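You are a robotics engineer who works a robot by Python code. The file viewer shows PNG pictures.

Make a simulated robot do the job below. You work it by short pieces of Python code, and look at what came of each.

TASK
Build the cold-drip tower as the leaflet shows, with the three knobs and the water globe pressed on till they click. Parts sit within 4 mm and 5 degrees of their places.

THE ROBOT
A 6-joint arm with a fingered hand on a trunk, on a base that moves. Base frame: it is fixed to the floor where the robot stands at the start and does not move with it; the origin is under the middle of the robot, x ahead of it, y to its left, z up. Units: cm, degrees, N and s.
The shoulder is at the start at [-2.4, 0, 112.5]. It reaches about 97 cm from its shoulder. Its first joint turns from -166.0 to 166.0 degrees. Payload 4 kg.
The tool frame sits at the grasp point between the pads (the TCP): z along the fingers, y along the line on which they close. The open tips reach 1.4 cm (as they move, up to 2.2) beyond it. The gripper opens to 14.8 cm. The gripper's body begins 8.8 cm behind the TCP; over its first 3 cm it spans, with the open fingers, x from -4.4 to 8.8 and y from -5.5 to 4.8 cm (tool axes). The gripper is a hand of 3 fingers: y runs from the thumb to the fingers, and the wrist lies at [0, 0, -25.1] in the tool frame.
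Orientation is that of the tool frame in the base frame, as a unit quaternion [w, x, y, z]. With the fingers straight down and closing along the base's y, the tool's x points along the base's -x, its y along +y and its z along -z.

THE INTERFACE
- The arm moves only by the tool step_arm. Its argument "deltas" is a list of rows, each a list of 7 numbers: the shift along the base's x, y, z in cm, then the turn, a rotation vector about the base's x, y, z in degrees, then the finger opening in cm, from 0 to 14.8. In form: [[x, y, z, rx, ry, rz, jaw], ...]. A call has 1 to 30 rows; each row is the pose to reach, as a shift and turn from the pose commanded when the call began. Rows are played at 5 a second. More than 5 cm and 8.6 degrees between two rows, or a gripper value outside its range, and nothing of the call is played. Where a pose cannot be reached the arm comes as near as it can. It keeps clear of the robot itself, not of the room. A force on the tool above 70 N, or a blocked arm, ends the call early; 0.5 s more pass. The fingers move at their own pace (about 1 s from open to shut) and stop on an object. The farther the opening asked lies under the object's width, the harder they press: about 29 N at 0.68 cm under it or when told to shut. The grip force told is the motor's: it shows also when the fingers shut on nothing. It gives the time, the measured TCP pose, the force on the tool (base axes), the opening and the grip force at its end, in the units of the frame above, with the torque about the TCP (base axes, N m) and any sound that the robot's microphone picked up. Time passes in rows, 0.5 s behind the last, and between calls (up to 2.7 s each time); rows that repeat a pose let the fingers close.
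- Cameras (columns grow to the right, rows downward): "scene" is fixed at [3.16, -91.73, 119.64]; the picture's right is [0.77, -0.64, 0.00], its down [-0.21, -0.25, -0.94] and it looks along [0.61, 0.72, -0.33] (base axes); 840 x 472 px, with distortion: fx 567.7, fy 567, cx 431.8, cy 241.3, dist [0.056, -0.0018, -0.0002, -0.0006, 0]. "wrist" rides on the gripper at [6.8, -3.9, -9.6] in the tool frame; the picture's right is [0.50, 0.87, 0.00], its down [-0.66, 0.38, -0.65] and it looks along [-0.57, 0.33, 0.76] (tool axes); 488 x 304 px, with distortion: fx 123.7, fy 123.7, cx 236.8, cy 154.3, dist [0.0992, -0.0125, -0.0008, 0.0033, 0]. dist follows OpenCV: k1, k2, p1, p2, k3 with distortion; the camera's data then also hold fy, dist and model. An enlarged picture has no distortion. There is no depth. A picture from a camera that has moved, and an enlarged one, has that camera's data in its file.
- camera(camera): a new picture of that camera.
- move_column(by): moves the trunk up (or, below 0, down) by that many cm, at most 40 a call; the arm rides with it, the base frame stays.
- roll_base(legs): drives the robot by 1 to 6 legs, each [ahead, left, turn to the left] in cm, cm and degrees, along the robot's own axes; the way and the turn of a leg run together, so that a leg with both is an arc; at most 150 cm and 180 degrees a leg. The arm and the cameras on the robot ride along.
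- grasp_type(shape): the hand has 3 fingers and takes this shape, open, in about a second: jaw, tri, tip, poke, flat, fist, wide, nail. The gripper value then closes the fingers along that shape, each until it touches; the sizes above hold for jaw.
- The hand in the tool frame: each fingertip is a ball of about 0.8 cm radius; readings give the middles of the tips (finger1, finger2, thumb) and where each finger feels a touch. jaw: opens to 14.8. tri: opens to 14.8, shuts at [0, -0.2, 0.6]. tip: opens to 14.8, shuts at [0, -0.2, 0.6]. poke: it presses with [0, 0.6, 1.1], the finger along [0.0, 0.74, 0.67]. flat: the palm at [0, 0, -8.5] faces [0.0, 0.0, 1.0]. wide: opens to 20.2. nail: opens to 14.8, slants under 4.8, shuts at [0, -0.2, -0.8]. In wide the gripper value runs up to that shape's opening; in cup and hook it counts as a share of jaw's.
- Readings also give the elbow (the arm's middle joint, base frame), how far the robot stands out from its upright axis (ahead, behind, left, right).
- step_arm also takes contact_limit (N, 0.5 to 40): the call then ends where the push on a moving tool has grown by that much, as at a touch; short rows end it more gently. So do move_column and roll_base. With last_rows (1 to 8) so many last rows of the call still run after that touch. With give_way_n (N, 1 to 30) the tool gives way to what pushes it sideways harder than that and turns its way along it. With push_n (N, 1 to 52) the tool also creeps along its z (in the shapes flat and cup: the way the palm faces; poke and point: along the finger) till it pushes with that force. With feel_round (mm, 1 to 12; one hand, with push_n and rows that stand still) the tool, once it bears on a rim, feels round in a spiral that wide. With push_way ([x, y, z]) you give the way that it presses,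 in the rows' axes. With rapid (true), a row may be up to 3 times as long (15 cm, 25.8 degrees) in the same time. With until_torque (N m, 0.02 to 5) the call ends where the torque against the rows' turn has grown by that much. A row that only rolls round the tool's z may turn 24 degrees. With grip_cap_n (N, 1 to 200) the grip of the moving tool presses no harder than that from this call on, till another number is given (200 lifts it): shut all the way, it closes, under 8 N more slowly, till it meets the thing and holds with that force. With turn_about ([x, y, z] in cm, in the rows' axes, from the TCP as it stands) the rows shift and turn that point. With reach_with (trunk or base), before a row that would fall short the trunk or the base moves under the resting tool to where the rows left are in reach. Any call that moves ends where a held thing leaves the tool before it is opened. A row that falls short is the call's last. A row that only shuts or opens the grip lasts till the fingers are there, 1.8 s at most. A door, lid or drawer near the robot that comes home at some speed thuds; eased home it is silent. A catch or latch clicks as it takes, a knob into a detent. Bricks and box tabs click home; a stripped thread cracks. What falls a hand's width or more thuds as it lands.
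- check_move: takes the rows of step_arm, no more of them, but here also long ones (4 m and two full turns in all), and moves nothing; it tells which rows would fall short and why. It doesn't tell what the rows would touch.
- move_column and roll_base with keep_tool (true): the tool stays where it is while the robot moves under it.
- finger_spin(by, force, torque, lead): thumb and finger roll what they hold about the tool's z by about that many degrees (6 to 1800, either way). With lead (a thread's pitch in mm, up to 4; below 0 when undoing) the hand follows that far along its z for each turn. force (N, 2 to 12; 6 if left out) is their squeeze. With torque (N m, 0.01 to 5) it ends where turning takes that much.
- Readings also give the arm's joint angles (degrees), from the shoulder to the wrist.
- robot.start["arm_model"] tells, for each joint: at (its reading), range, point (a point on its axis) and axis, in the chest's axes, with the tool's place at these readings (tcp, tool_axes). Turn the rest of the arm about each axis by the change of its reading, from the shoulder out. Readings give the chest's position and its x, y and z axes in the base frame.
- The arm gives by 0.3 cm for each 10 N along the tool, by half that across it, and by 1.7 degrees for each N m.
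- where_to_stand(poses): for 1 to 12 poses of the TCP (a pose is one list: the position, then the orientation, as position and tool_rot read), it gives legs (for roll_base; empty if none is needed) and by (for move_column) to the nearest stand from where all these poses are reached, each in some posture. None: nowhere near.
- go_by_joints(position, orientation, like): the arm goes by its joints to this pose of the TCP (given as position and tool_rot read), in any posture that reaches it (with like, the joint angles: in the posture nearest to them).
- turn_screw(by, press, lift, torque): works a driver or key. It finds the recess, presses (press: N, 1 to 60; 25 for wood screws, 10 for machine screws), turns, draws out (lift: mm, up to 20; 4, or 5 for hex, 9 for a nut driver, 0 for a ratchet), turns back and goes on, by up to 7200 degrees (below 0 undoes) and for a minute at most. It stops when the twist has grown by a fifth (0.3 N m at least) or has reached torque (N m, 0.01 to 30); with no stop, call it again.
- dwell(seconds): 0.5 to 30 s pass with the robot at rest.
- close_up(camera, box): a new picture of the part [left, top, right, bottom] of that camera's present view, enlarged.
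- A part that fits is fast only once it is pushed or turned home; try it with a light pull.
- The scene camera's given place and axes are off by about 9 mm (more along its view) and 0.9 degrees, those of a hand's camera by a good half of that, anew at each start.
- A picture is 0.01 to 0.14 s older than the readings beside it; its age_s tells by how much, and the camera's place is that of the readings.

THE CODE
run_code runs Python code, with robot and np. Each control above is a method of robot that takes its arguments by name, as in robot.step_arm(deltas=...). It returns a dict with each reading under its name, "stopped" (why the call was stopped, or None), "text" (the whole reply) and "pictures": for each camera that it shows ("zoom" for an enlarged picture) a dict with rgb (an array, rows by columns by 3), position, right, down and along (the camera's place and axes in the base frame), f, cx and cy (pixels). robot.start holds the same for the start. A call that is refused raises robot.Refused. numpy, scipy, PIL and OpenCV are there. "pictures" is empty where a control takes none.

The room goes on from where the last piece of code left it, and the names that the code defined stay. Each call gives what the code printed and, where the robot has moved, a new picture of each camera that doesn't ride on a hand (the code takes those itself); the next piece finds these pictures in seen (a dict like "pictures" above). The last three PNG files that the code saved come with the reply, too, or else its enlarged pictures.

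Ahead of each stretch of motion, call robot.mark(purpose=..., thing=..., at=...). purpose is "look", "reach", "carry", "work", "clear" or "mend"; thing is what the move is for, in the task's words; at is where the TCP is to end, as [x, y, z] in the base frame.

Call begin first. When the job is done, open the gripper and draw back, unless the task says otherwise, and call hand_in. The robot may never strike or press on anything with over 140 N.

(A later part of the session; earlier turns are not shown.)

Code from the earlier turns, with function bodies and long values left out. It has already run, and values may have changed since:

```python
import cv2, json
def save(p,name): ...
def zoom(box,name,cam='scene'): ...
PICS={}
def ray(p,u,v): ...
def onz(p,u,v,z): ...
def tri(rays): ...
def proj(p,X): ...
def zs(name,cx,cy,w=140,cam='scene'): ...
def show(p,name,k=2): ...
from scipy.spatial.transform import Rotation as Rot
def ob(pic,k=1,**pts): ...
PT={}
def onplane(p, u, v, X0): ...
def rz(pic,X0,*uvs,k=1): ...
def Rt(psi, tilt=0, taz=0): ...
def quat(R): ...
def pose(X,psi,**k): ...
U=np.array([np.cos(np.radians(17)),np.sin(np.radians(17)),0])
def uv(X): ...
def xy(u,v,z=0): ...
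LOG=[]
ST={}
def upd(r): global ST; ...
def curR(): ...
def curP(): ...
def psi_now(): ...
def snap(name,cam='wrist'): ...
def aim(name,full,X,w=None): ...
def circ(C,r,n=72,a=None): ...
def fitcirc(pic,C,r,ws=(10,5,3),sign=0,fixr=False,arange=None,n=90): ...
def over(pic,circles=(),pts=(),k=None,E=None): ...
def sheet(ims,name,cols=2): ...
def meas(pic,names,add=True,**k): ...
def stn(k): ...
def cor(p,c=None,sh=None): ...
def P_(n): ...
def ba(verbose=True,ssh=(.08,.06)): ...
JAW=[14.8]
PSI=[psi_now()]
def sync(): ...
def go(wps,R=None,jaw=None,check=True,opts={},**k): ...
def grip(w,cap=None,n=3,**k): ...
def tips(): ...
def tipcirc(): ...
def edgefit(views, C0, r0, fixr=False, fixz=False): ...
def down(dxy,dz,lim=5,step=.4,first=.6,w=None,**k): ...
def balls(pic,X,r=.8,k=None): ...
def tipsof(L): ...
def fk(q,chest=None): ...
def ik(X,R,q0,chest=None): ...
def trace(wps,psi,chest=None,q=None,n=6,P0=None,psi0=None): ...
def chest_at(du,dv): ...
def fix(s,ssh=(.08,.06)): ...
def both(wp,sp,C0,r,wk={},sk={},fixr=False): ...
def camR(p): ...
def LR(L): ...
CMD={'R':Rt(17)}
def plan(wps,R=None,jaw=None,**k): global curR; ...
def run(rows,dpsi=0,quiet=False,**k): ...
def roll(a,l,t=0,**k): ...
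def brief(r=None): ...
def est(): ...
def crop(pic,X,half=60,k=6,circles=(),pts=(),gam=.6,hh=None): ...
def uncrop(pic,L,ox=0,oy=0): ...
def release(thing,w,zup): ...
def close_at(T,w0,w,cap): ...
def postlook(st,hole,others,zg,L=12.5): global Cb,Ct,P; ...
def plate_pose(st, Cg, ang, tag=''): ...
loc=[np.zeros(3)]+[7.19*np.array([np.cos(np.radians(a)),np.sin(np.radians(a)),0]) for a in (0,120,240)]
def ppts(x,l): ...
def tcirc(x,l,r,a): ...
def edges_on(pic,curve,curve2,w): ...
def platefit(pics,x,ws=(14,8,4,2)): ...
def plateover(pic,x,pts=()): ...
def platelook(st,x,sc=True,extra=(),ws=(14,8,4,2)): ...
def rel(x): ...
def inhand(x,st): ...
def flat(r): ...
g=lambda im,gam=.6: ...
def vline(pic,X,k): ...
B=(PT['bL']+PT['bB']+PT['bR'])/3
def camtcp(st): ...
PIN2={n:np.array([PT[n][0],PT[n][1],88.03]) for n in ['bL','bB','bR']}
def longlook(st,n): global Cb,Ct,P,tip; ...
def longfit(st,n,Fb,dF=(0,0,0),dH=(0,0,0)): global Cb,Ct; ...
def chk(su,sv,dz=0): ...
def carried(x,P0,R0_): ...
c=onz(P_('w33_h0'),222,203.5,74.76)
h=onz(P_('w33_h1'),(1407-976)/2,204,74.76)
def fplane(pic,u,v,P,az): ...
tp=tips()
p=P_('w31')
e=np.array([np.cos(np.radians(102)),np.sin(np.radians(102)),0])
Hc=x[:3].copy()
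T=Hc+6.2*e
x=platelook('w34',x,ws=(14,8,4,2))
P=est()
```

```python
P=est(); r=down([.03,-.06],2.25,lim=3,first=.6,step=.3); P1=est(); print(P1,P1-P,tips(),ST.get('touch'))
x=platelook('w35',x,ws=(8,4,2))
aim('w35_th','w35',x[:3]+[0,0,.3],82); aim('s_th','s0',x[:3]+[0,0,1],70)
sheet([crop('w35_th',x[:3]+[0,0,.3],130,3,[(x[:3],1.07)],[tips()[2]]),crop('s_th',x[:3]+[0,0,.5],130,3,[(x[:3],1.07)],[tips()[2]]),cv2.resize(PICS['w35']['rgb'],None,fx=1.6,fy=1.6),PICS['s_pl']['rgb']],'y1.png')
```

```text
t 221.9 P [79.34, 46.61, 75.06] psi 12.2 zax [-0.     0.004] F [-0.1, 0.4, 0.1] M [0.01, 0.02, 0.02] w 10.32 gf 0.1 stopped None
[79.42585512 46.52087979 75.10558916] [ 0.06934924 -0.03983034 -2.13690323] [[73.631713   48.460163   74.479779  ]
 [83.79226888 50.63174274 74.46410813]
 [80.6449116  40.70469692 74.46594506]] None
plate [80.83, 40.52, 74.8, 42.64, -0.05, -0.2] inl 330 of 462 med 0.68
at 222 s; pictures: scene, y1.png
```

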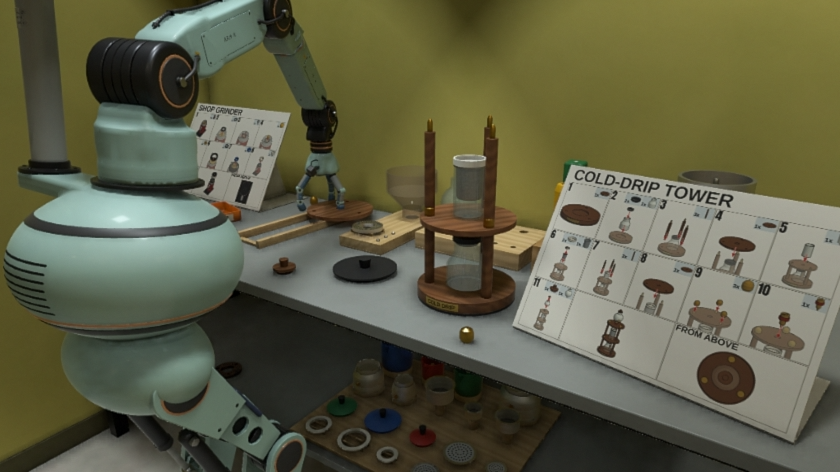

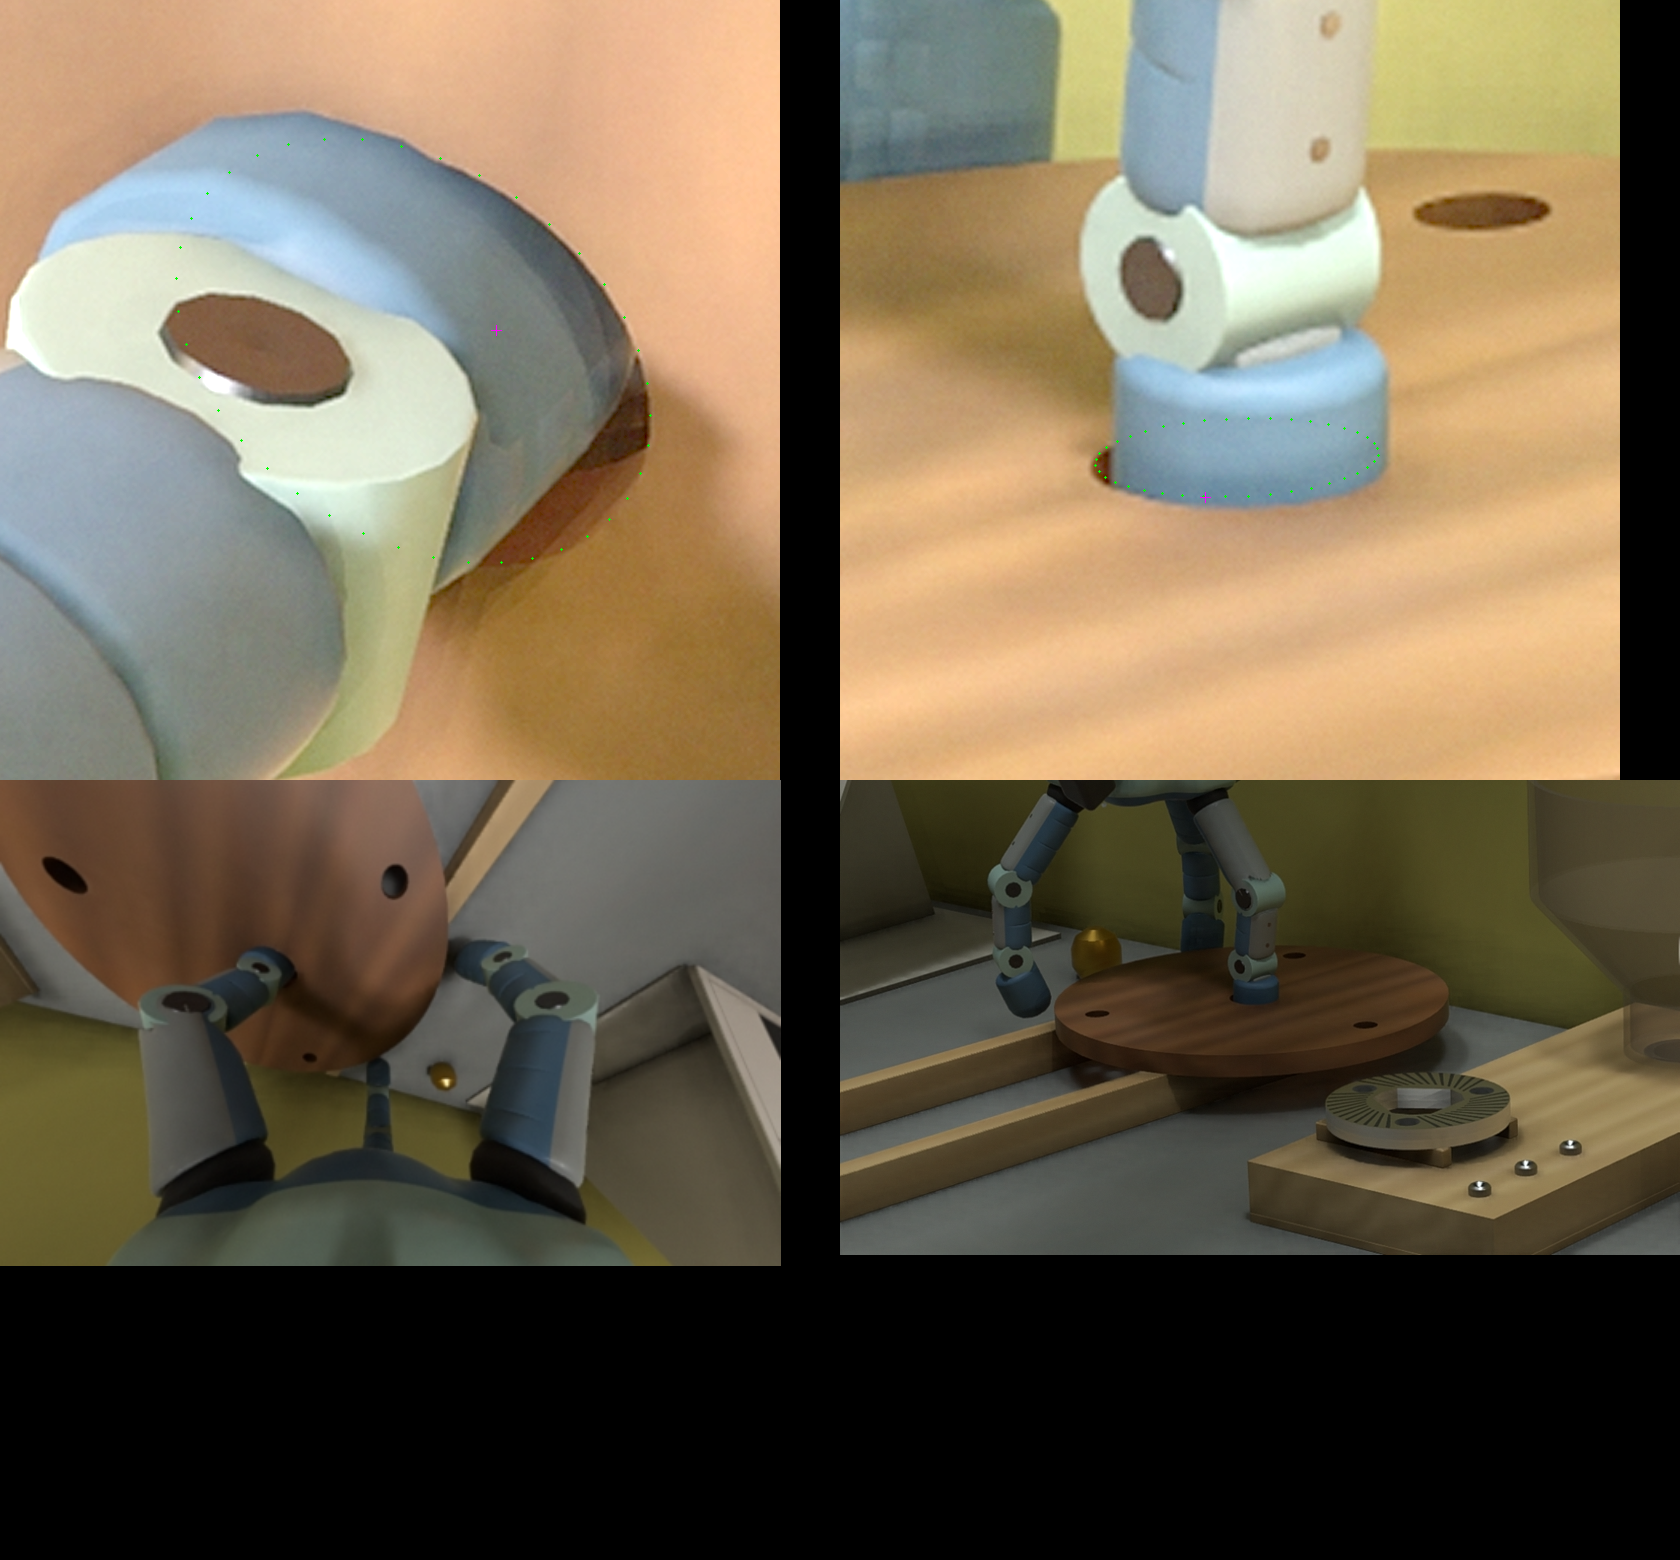

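```python
s=-e*.42; s=[float(s[0]),float(s[1]),-.05]
r=run([[s[0]*.5,s[1]*.5,0,0,0,0,10.3],s+[0,0,0,9.7],s+[0,0,0,8.3],s+[0,0,0,8.3],s+[0,0,0,8.3]],grip_cap_n=15); print(ST['fingertips'],tips())
x=platelook('w36',x,ws=(14,8,4,2)); inhand(x,'w36')
sheet([cv2.resize(PICS['w36']['rgb'],None,fx=1.6,fy=1.6),plateover('s_pl',x)],'y1.png')
```

```text
t 223.9 P [79.57, 46.11, 74.98] psi 12.2 zax [-0.     0.004] F [0.2, -0.7, 0.3] M [-0.01, 0.01, 0.0] w 8.8 gf 15.4 stopped None
   mean force : [0.19, 0.38, -0.03]
   touch : [[4.02, 1.74, 0.6], [-3.97, 1.82, 0.56], [-0.03, -5.12, 0.61]]
[[4.26, 2.25, 0.61], [-4.2, 2.34, 0.64], [-0.03, -5.66, 0.66]] [[74.93105973 47.41345878 74.37714982]
 [83.18181688 49.28560402 74.35109779]
 [80.79262994 40.58628147 74.29749755]]
plate [80.97, 40.18, 74.72, 42.7, -0.02, 0.05] inl 313 of 336 med 0.23
in hand: centre [-0.17  -6.028  0.144] normal [-0.0017  0.0029] yaw 30.63
at 224 s; pictures: scene, y1.png
```

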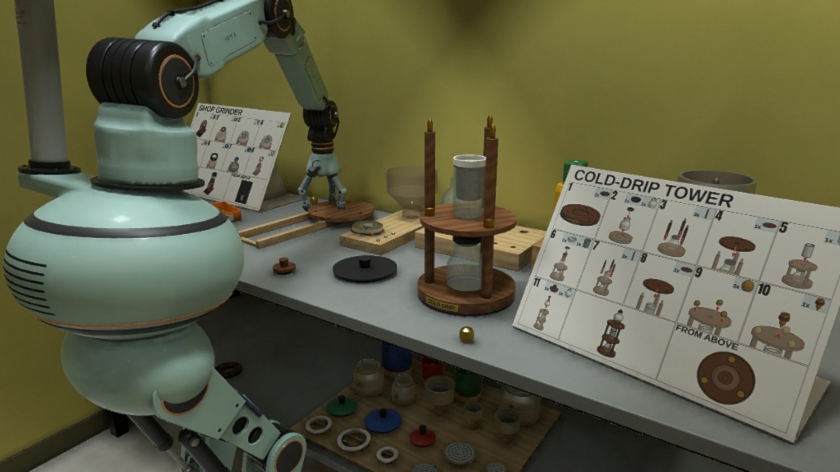

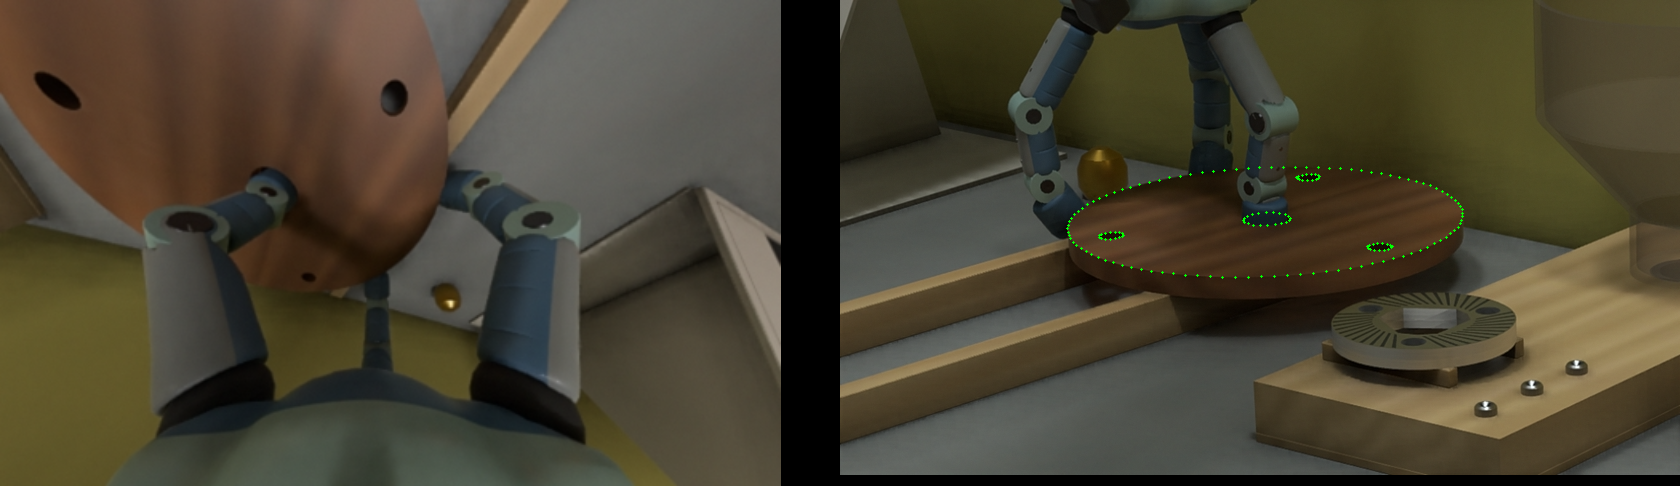

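```python
P=est(); Rb=CMD['R']
robot.mark(purpose='carry',thing='top plate',at=[float(B[0]+1.4),float(B[1]+5.9),104.6])
go([P+[0,0,2.6],P+[0,0,4]-9*U],12.2,P0=P,vmax=2,acc=.7,blend=2)
x=carried(x,P,Rb); x=platelook('w37',x,ws=(14,8,4,2)); inhand(x,'w37'); print(ST['fingertips'])
sheet([cv2.resize(PICS['w37']['rgb'],None,fx=1.6,fy=1.6),plateover('s_pl',x)],'y1.png')
```

```text
t 226.5 P [70.84, 43.44, 79.08] psi 12.3 zax [-0.001  0.006] F [-0.6, 0.5, -1.0] M [0.09, 0.04, 0.04] w 8.64 gf 15.2 stopped None
   touch : [[4.06, 1.6, 0.56], [-3.9, 1.57, 0.63], [0.02, -5.33, 0.58]]
plate [72.24, 37.27, 78.72, 42.88, 0.55, 0.02] inl 335 of 367 med 0.21
in hand: centre [-0.129 -6.316  0.352] normal [ 0.0007 -0.0032] yaw 30.71
[[4.21, 2.15, 0.58], [-4.07, 2.25, 0.61], [-0.01, -5.73, 0.64]]
at 227 s; pictures: scene, y1.png
```

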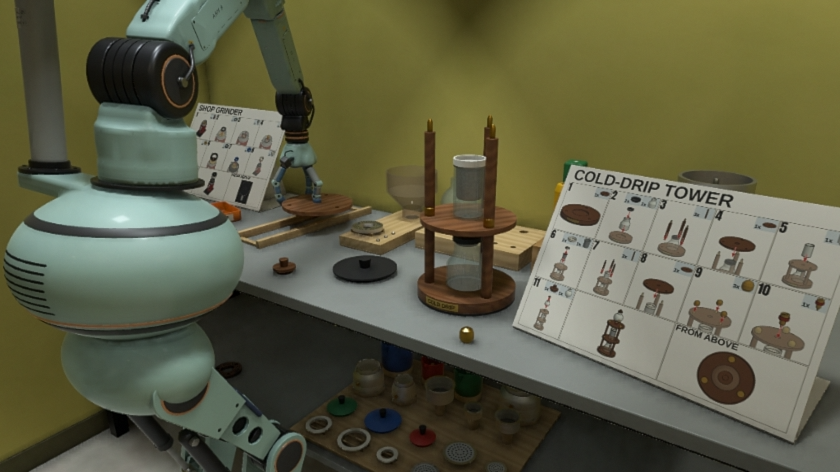

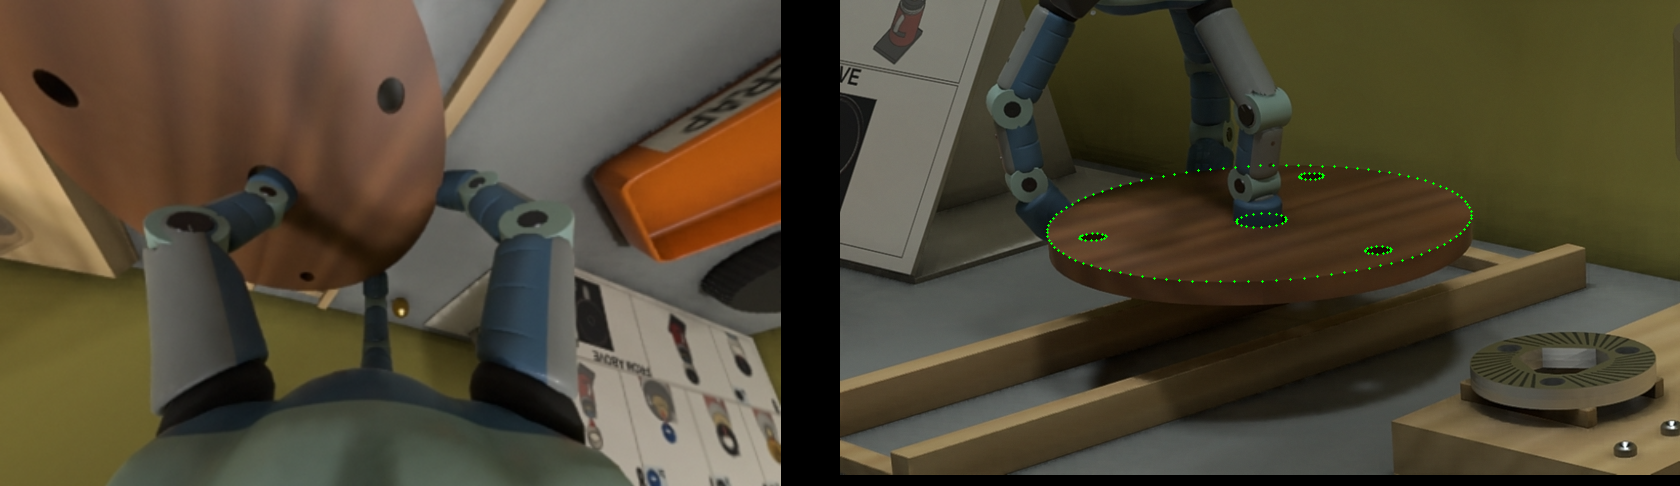

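```python
x36=platefit(['w36_h%d'%i for i in range(4)],np.array([80.97, 40.18, 74.72, 42.7, -0.02, 0.05]),(6,3,2)); inhand(x36,'w36')
x37=platefit(['w37_h%d'%i for i in range(4)],x,(6,3,2)); inhand(x37,'w37')
a=PICS['w36']['rgb'].astype(float); b=PICS['w37']['rgb'].astype(float)
sheet([plateover('w36_h0',x36),plateover('w37_h0',x37),plateover('w36_h1',x36),plateover('w37_h1',x37)],'y1.png')
print(ST['text'])
```

```text
plate [80.98, 40.12, 74.7, 41.51, -1.18, -0.25] inl 101 of 117 med 0.35
in hand: centre [-0.173 -6.087  0.173] normal [-0.0008  0.0237] yaw 29.43
plate [72.23, 37.22, 78.86, 42.73, 0.54, -0.0] inl 158 of 173 med 0.28
in hand: centre [-0.112 -6.364  0.209] normal [ 0.001 -0.003] yaw 30.57
t: 226.5
position: [70.84, 43.44, 79.08]
tool_rot: [0.0, -0.107, 0.994, 0.003]
contact_force: [-0.6, 0.5, -1.0]
moment: [0.09, 0.04, 0.04]
grip_width: 8.64
grasp_force: 15.2
shape: wide
fingertips: [[4.21, 2.15, 0.58], [-4.07, 2.25, 0.61], [-0.01, -5.73, 0.64]]
touch: [[4.06, 1.6, 0.56], [-3.9, 1.57, 0.63], [0.02, -5.33, 0.58]]
joint angles: [-20.4, 45.6, 0.0, 97.5, -4.7, 29.6, -60.9]
elbow: [55.37, 30.14, 132.23]
joints allow a turn about the tool's z of: [230.0, -110.0]
trunk travel left (down, up): [-27.5, 4.2]
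robot x, y, heading: [31.82, 11.78, 16.8]
stands out: [54.2, 27.8, 34.2, 26.0]
chest position: [26.51, 10.31, 112.96]
chest axes: [[0.9481, 0.2892, -0.1323], [-0.2917, 0.9565, 0.0], [0.1265, 0.0386, 0.9912]]
at 227 s; pictures: y1.png
```

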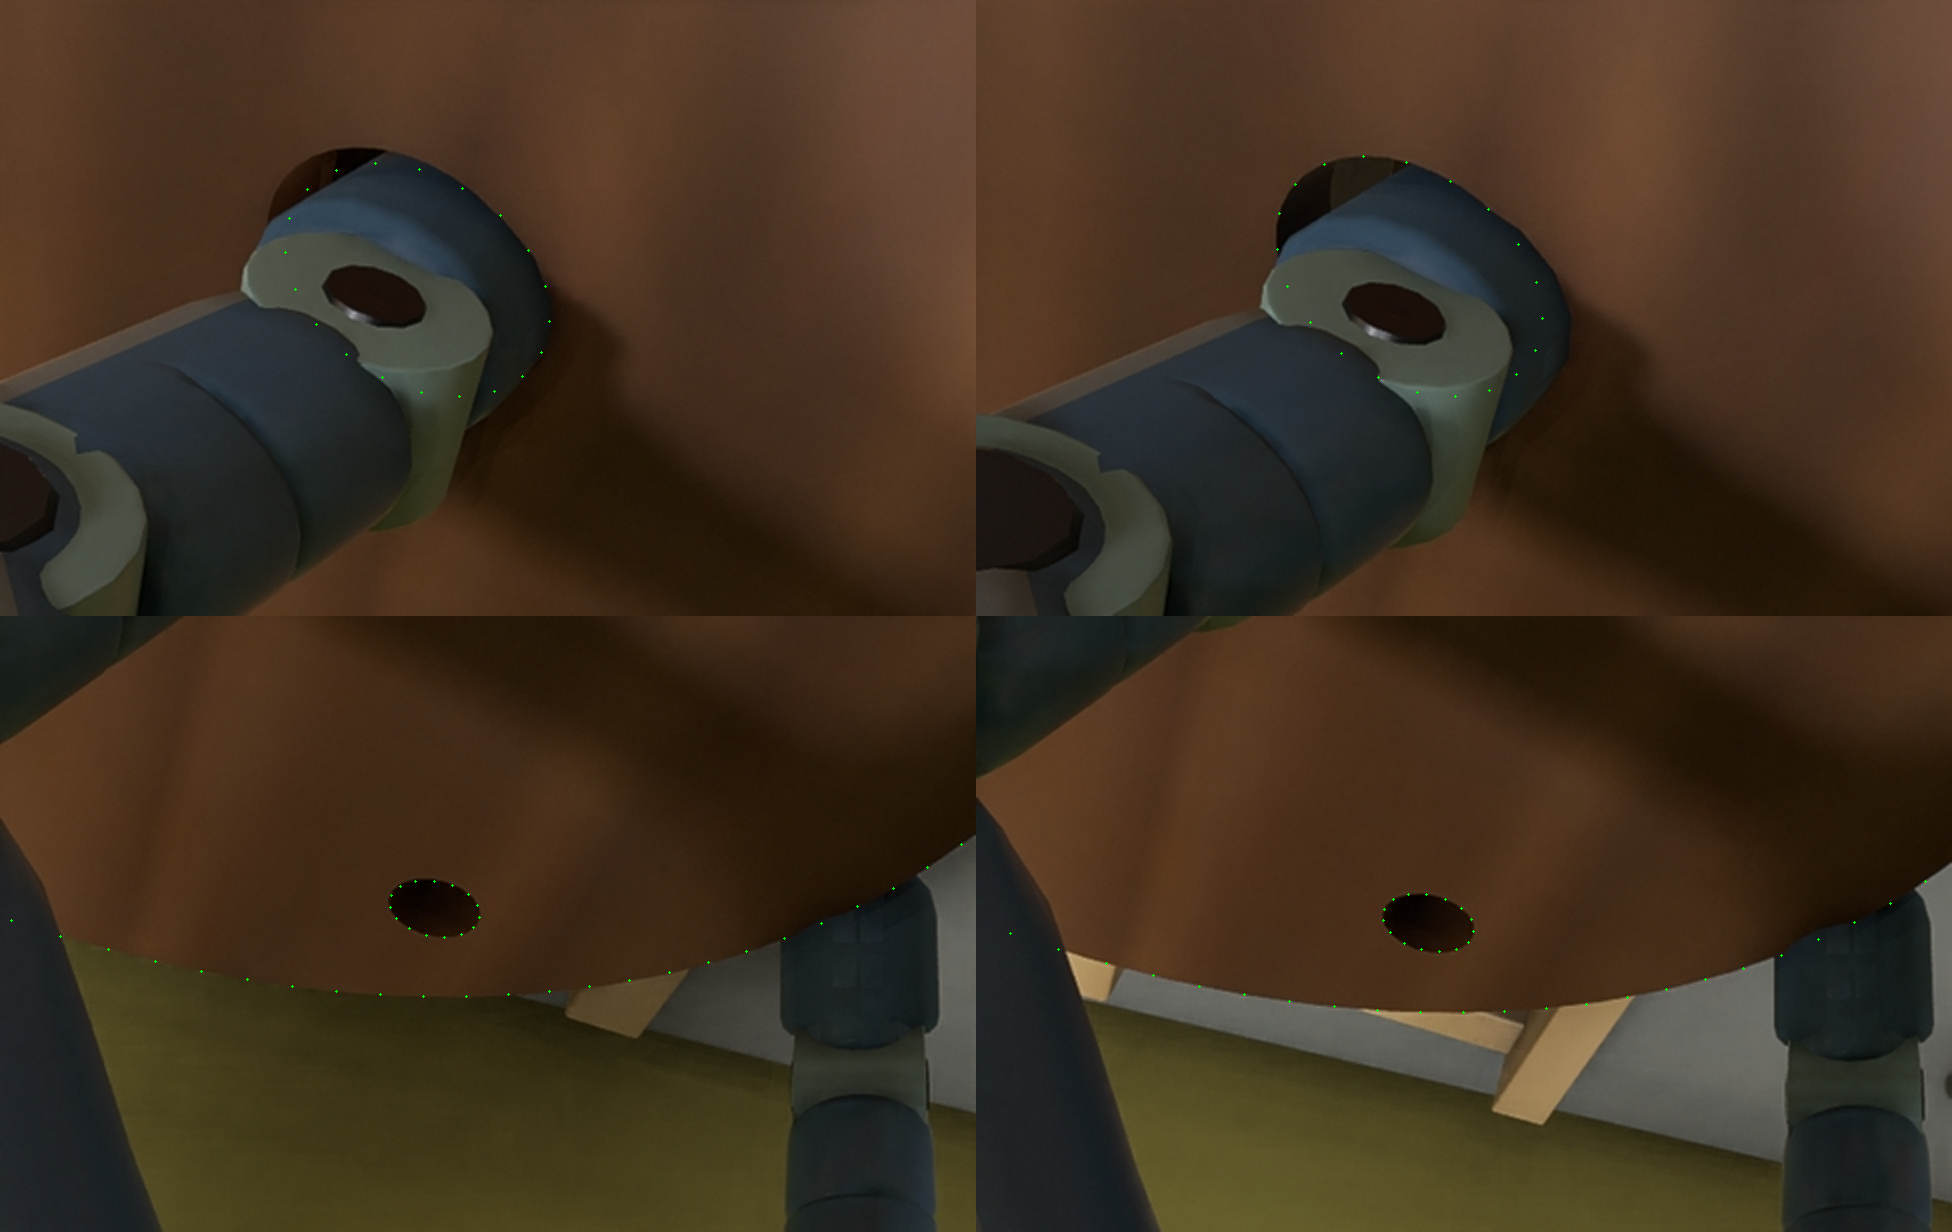

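```python
grip(7.5,n=12); print(ST['fingertips'])
x=platelook('w38',x,ws=(8,4,2)); inhand(x,'w38')
x38=platefit(['w38_h%d'%i for i in range(4)],x,(6,3,2)); inhand(x38,'w38')
sheet([cv2.resize(PICS['w38']['rgb'],None,fx=1.6,fy=1.6),plateover('s_pl',x),plateover('w37_h0',x37),plateover('w38_h0',x38)],'y1.png')
```

```text
t 229.1 P [70.85, 43.44, 79.07] psi 12.3 zax [-0.003  0.006] F [-0.4, -0.6, -2.0] M [0.1, 0.05, 0.01] w 8.64 gf 14.8 stopped None
   mean force : [0.1, 0.13, -1.69]
   touch : [[4.05, 1.55, 0.65], [-3.85, 1.48, 0.65], [-0.06, -5.26, 0.65]]
[[4.21, 2.15, 0.58], [-4.07, 2.25, 0.61], [-0.01, -5.73, 0.64]]
plate [72.25, 37.24, 78.7, 42.69, 0.54, 0.04] inl 324 of 348 med 0.22
in hand: centre [-0.124 -6.34   0.361] normal [ 0.0012 -0.0033] yaw 30.53
plate [72.24, 37.21, 78.85, 42.73, 0.5, 0.01] inl 155 of 169 med 0.28
in hand: centre [-0.111 -6.362  0.21 ] normal [ 0.0015 -0.0025] yaw 30.57
at 229 s; pictures: scene, y1.png
```

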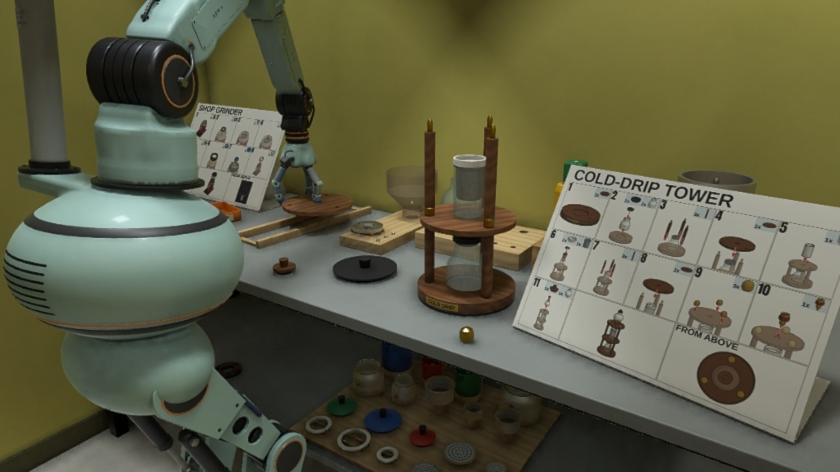

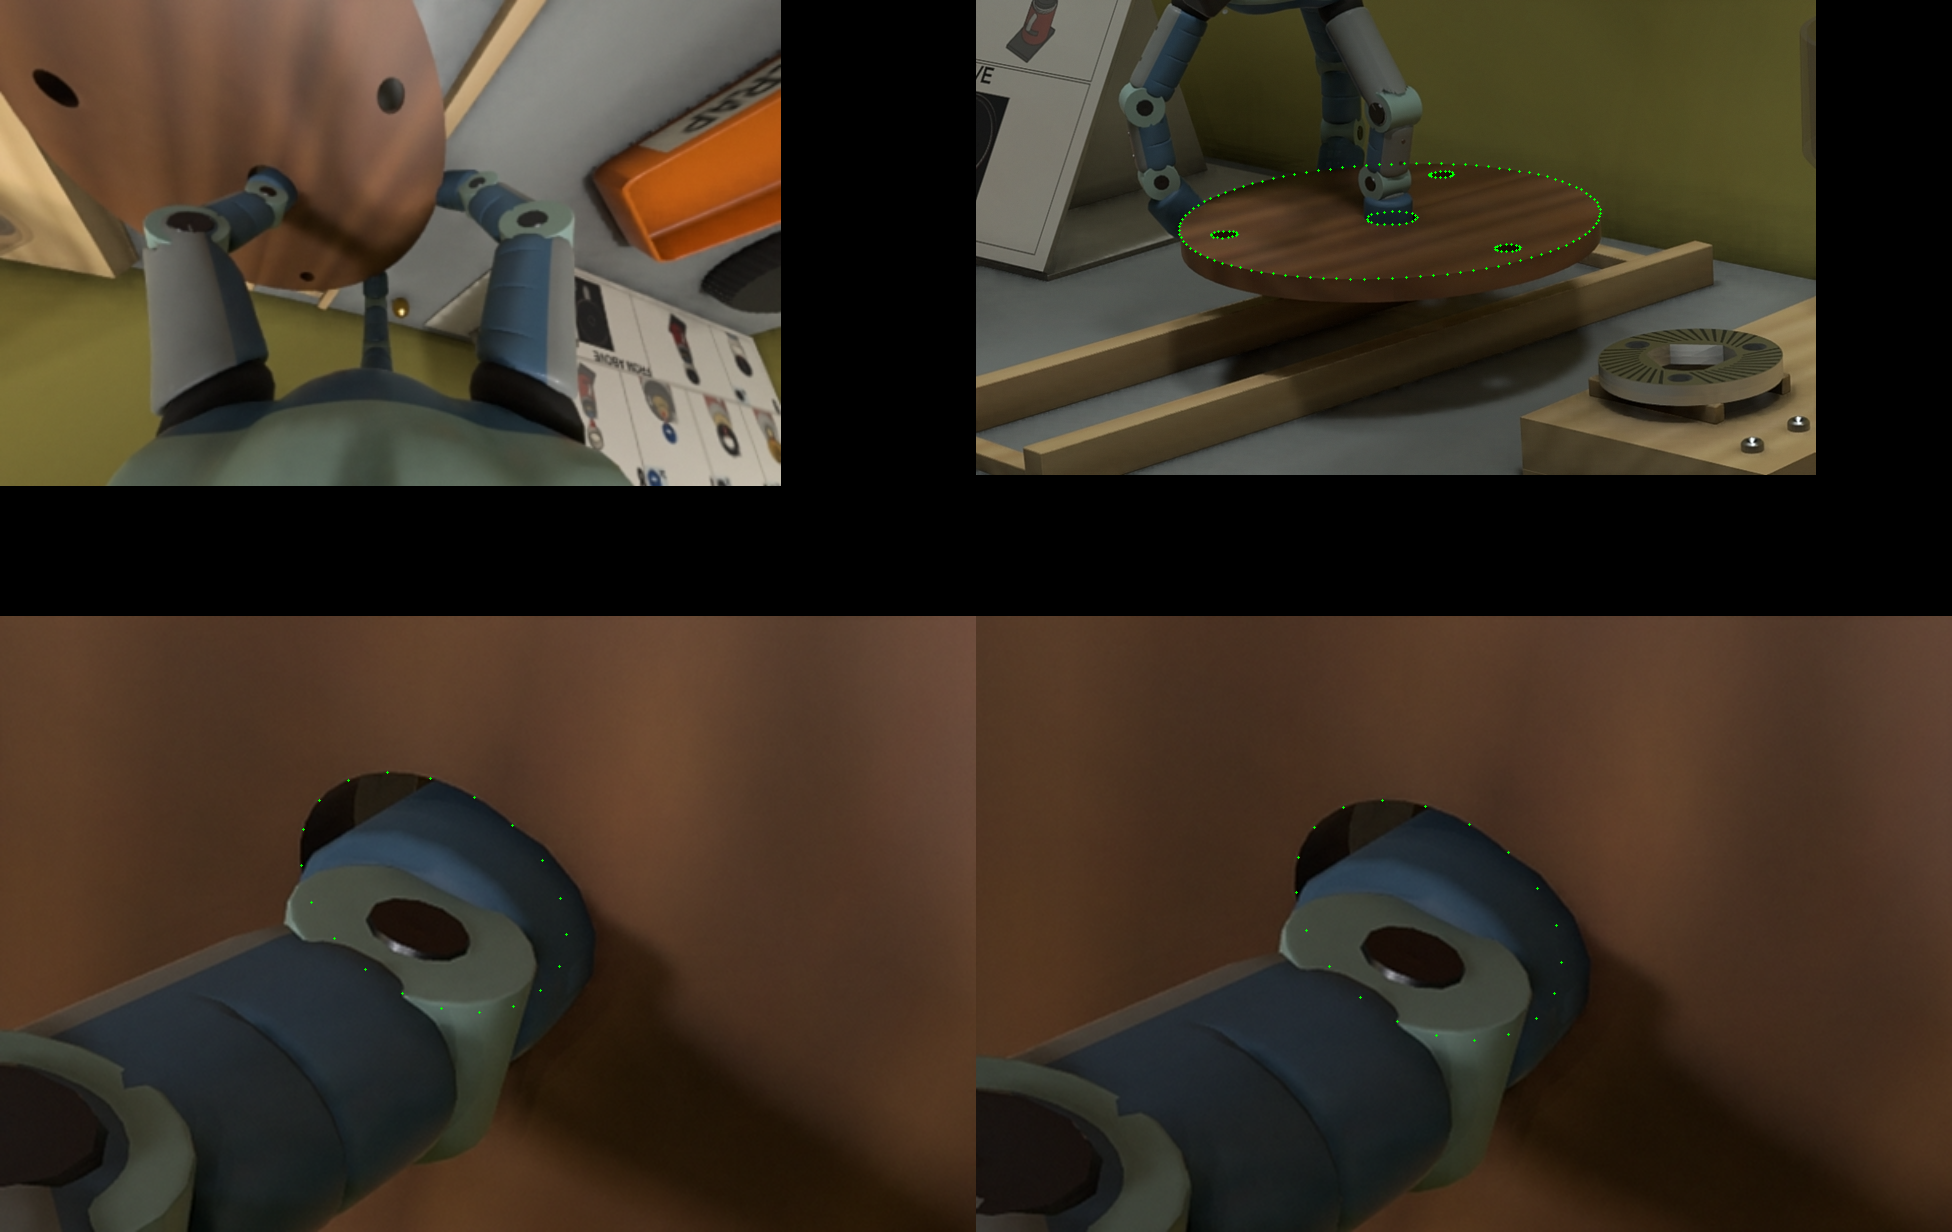

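```python
def plate_goal(x,P,C,yaw):
    Rp=Rot.from_rotvec(np.radians([x[4],x[5],0]))*Rot.from_euler('z',x[3],degrees=True); dR=Rot.from_euler('z',yaw,degrees=True)*Rp.inv()
    return np.array(C)-dR.apply(x[:3]-P),dR
Bc=np.mean(list(PIN2.values()),0); P=est(); Rb=CMD['R']
xx=x.copy(); xx[:3]=(x[:3]+x38[:3])/2; P=(P+camtcp('w38'))/2
T,dR=plate_goal(xx,P,[Bc[0],Bc[1],107.7],16.85); print(T,P)
P0=est(); T=T+(P0-P)*0
go([[P0[0]+.4,P0[1]-6,92],[T[0]-.5,T[1]+22,T[2]+2.6],T+[0,0,2.6],T],(PSI[0]+16.85-x[3],dR*Rb),P0=P0,vmax=3.3,acc=.8,blend=7,rot_span=(0,.85))
x=platelook('w39',np.array([Bc[0],Bc[1],107.7,16.85,0,0])+[*(est()-T),0,0,0],ws=(18,10,5,2)); inhand(x,'w39')
x39=platefit(['w39_h%d'%i for i in range(4)],x,(6,3,2)); inhand(x39,'w39'); print(est(),camtcp('w39'))
show(PICS['w39'],'a.png',3)
```

```text
[ 74.69275681 -12.0853071  107.94791903] [70.81592902 43.41317173 79.07839575]
t 235.1 P [74.88, -12.0, 107.72] psi -13.4 zax [-0.005 -0.007] F [0.5, -0.7, -1.6] M [0.07, -0.01, -0.05] w 8.59 gf 15.1 stopped None
   touch : [[4.01, 1.59, 0.66], [-3.91, 1.56, 0.56], [0.05, -5.41, 0.48]]
plate [73.32, -18.29, 107.6, 16.42, 0.28, -0.43] inl 393 of 440 med 0.34
in hand: centre [-0.086 -6.476  0.333] normal [ 0.0099 -0.0148] yaw 29.83
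plate [73.3, -18.27, 107.65, 16.37, 0.28, -0.33] inl 161 of 174 med 0.26
in hand: centre [-0.059 -6.463  0.283] normal [ 0.0082 -0.0143] yaw 29.79
[ 74.84175438 -12.02224239 107.83218897] [ 74.74713555 -11.97289622 107.88722791]
at 235 s; pictures: scene, y1.png, a.png
```

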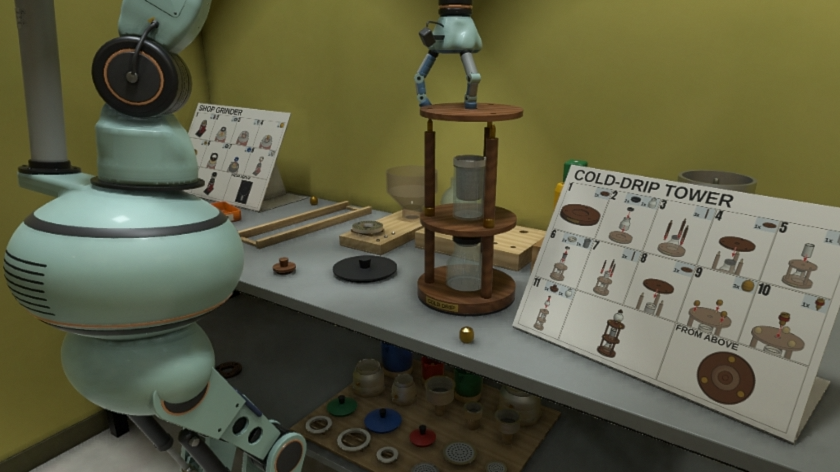

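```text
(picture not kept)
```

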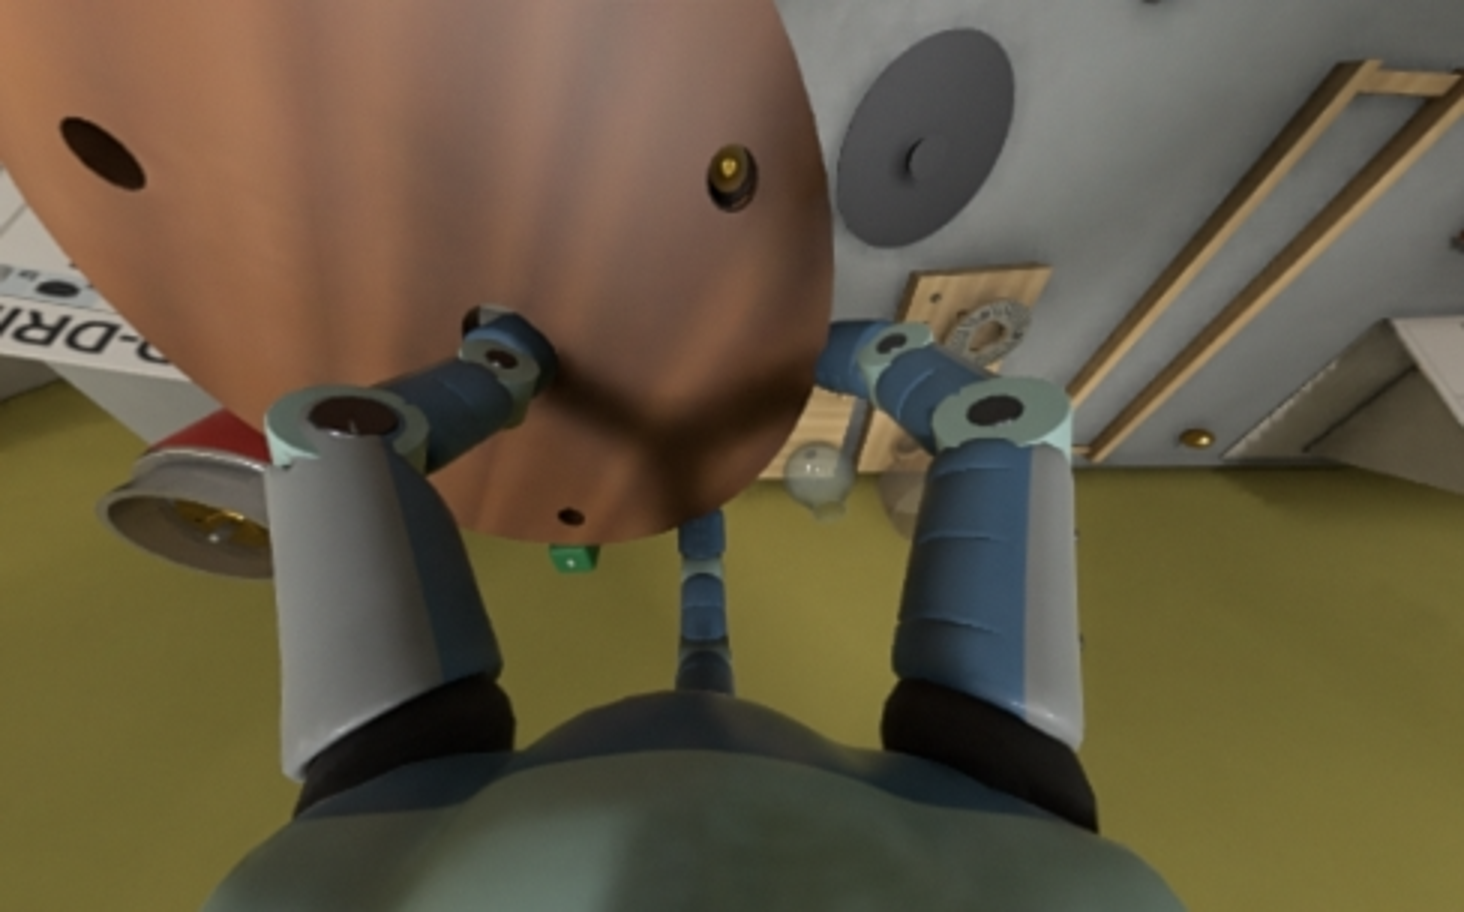

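```python
pin=onz(P_('w39_h2'),486.5/2,(855.5-616)/2,105.8); hol=onz(P_('w39_h2'),498.5/2,(888-616)/2,ppts(x,loc[2])[2]); print('bL pin',pin,'hole',hol,pin-hol)
for i,n in ((1,'bB'),(2,'bL'),(3,'bR')): print(n,(PIN2[n]-ppts(x,loc[i])).round(2))
aim('w39_globe','w39',np.array([96.5,9.1,82]),82); aim('w39_kC','w39',PT['knobC']-[0,0,1],82)
```

```text
bL pin [ 68.01525314 -13.34647893 105.8       ] hole [ 68.07342484 -13.29767247 107.58858455] [-0.0581717  -0.04880647 -1.78858455]
bB [ -0.05   0.06 -19.63]
bL [ -0.09  -0.02 -19.56]
bR [  0.01  -0.02 -19.53]
at 235 s; pictures: 716_zoom.png, 717_zoom.png
```

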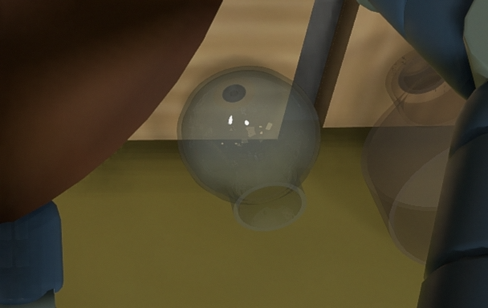

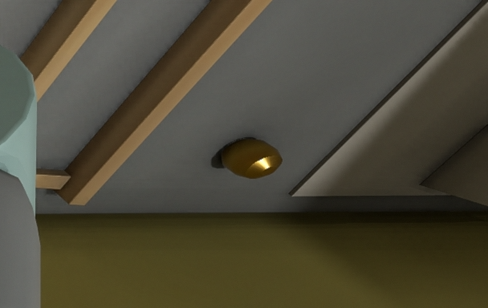

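```python
P=est(); r=down([-.05,0],3.4,lim=5,first=.6,step=.35); P1=est(); print(P1-P)
x=platelook('w40',x+[*(P1-P),0,0,0],ws=(10,5,2)); inhand(x,'w40'); print(ST['fingertips'],tips())
sheet([cv2.resize(PICS['w40']['rgb'],None,fx=1.6,fy=1.6),plateover('s_pl',x)],'y1.png')
```

```text
t 238.0 P [74.6, -12.03, 104.73] psi -13.3 zax [-0.005 -0.009] F [0.6, 0.1, 0.1] M [0.02, 0.04, 0.0] w 8.57 gf 14.8 stopped stopped in row 10: the force on the tool changed by as much as was asked; the commanded pose now lies on the row's line, as far along as the tool got
   touch : [[3.94, 1.62, 0.58], [-3.87, 1.47, 0.65], [0.04, -5.42, 0.6]]
[-0.2048821  -0.06954527 -3.08584542]
plate [73.18, -18.36, 104.52, 16.86, -0.1, 0.05] inl 294 of 342 med 0.34
in hand: centre [-0.073 -6.419  0.331] normal [ 0.0026 -0.0078] yaw 30.13
[[4.06, 2.06, 0.62], [-4.08, 2.05, 0.47], [-0.01, -5.73, 0.64]] [[ 71.12091743  -9.09559541 104.1000364 ]
 [ 79.04015199 -10.98020289 104.22723133]
 [ 73.2858894  -17.61380181 104.14959439]]
at 238 s; pictures: scene, y1.png
```

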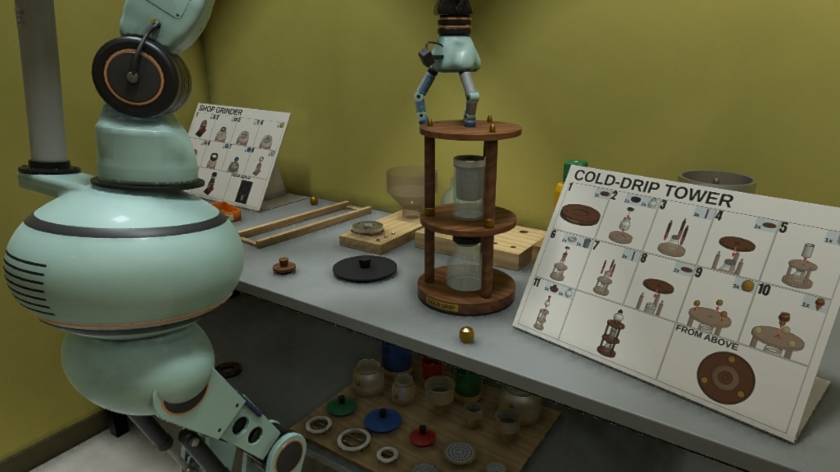

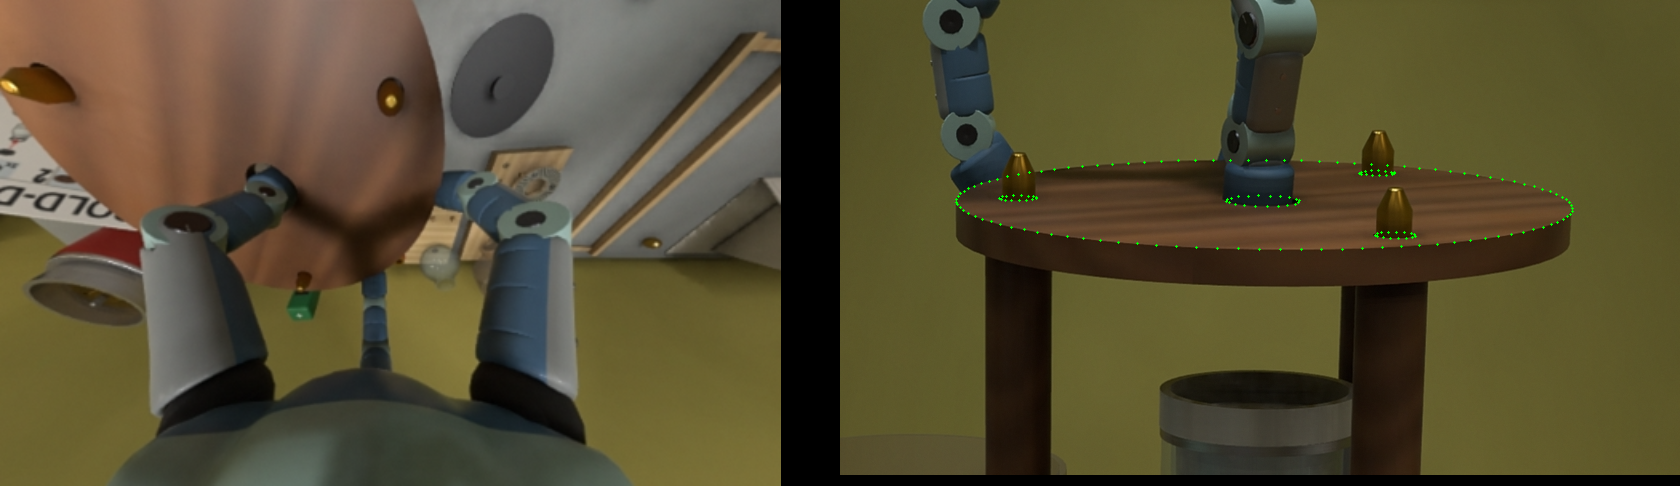

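```python
P=est(); e=P-x[:3]; e[2]=0; e/=np.linalg.norm(e)
robot.mark(purpose='clear',thing='top plate',at=[float(P[0]),float(P[1]),109.0])
s=[float(-e[0]*.25),float(-e[1]*.25),0]
r=run([s+[0,0,0,10.4]]*2); print(ST['fingertips'],tips(),ST.get('touch'))
x=platelook('w41',x,ws=(10,5,2)); inhand(x,'w41')
sheet([cv2.resize(PICS['w41']['rgb'],None,fx=1.6,fy=1.6),plateover('s_pl',x)],'y1.png')
```

```text
t 238.8 P [74.55, -12.33, 104.83] psi -13.4 zax [-0.003 -0.01 ] F [0.0, 0.4, 0.2] M [0.01, -0.03, 0.01] w 9.85 gf 0.0 stopped None
[[4.89, 2.63, 0.58], [-5.02, 2.61, 0.59], [0.02, -6.49, 0.64]] [[ 70.4033189   -8.64121037 104.22728372]
 [ 80.03723935 -10.96410877 104.2093991 ]
 [ 73.02020697 -18.64350863 104.25602954]] None
plate [73.23, -18.43, 104.52, 16.79, -0.04, 0.06] inl 336 of 373 med 0.24
in hand: centre [-0.229 -6.244  0.315] normal [ 0.0027 -0.0089] yaw 30.17
at 239 s; pictures: scene, y1.png
```

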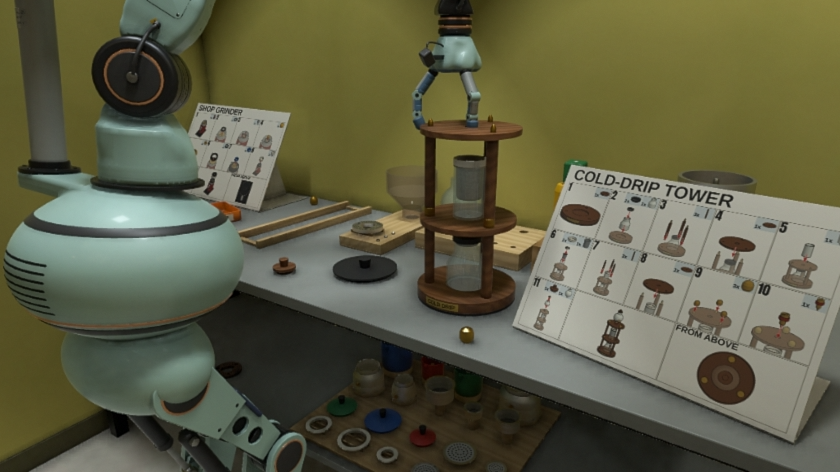

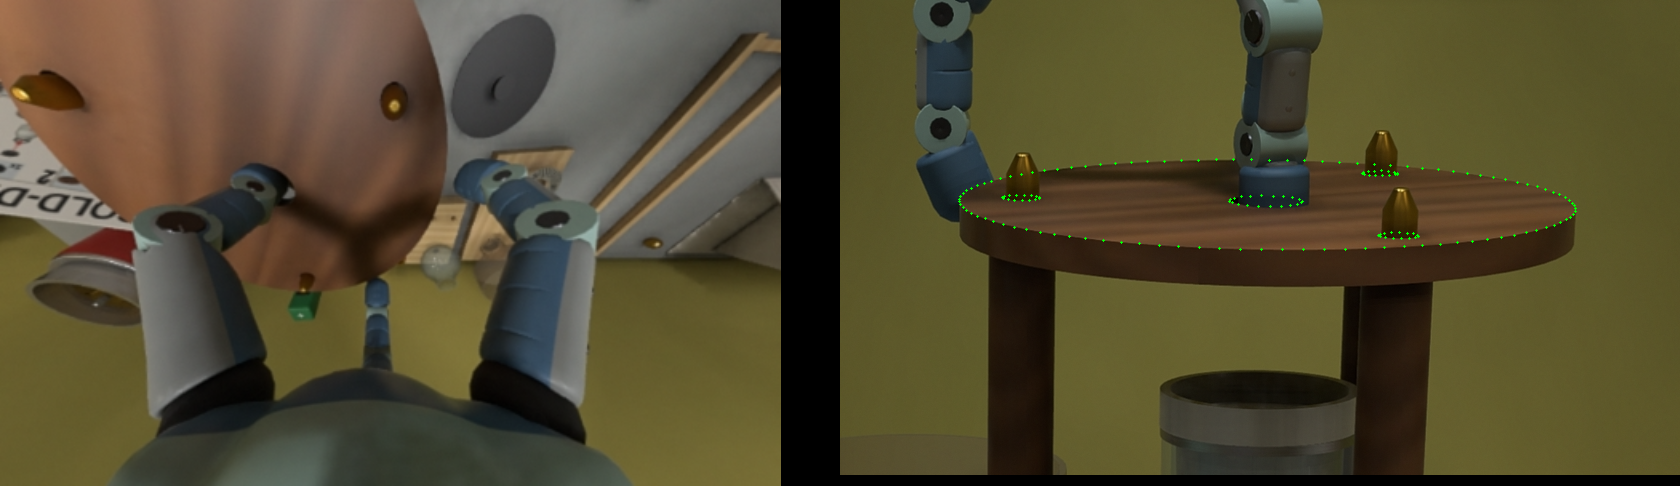

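```python
p=P_('w39_kC')
for q in [(291,195),(420,184),(487,5)]: print(q,uv(onz(p,*q,71.9)))
# top right corner of the grinder leaflet, from scene and wrist
aim('s_gl','s0',xy(92,38,85),200); save(PICS['s_gl'],'a.png')
show(PICS['w34'],'b.png',3)
```

```text
(291, 195) [99.5 38.1 71.9]
(420, 184) [98.6 46.6 71.9]
(487, 5) [84.4 38.5 71.9]
at 239 s; pictures: a.png, b.png
```

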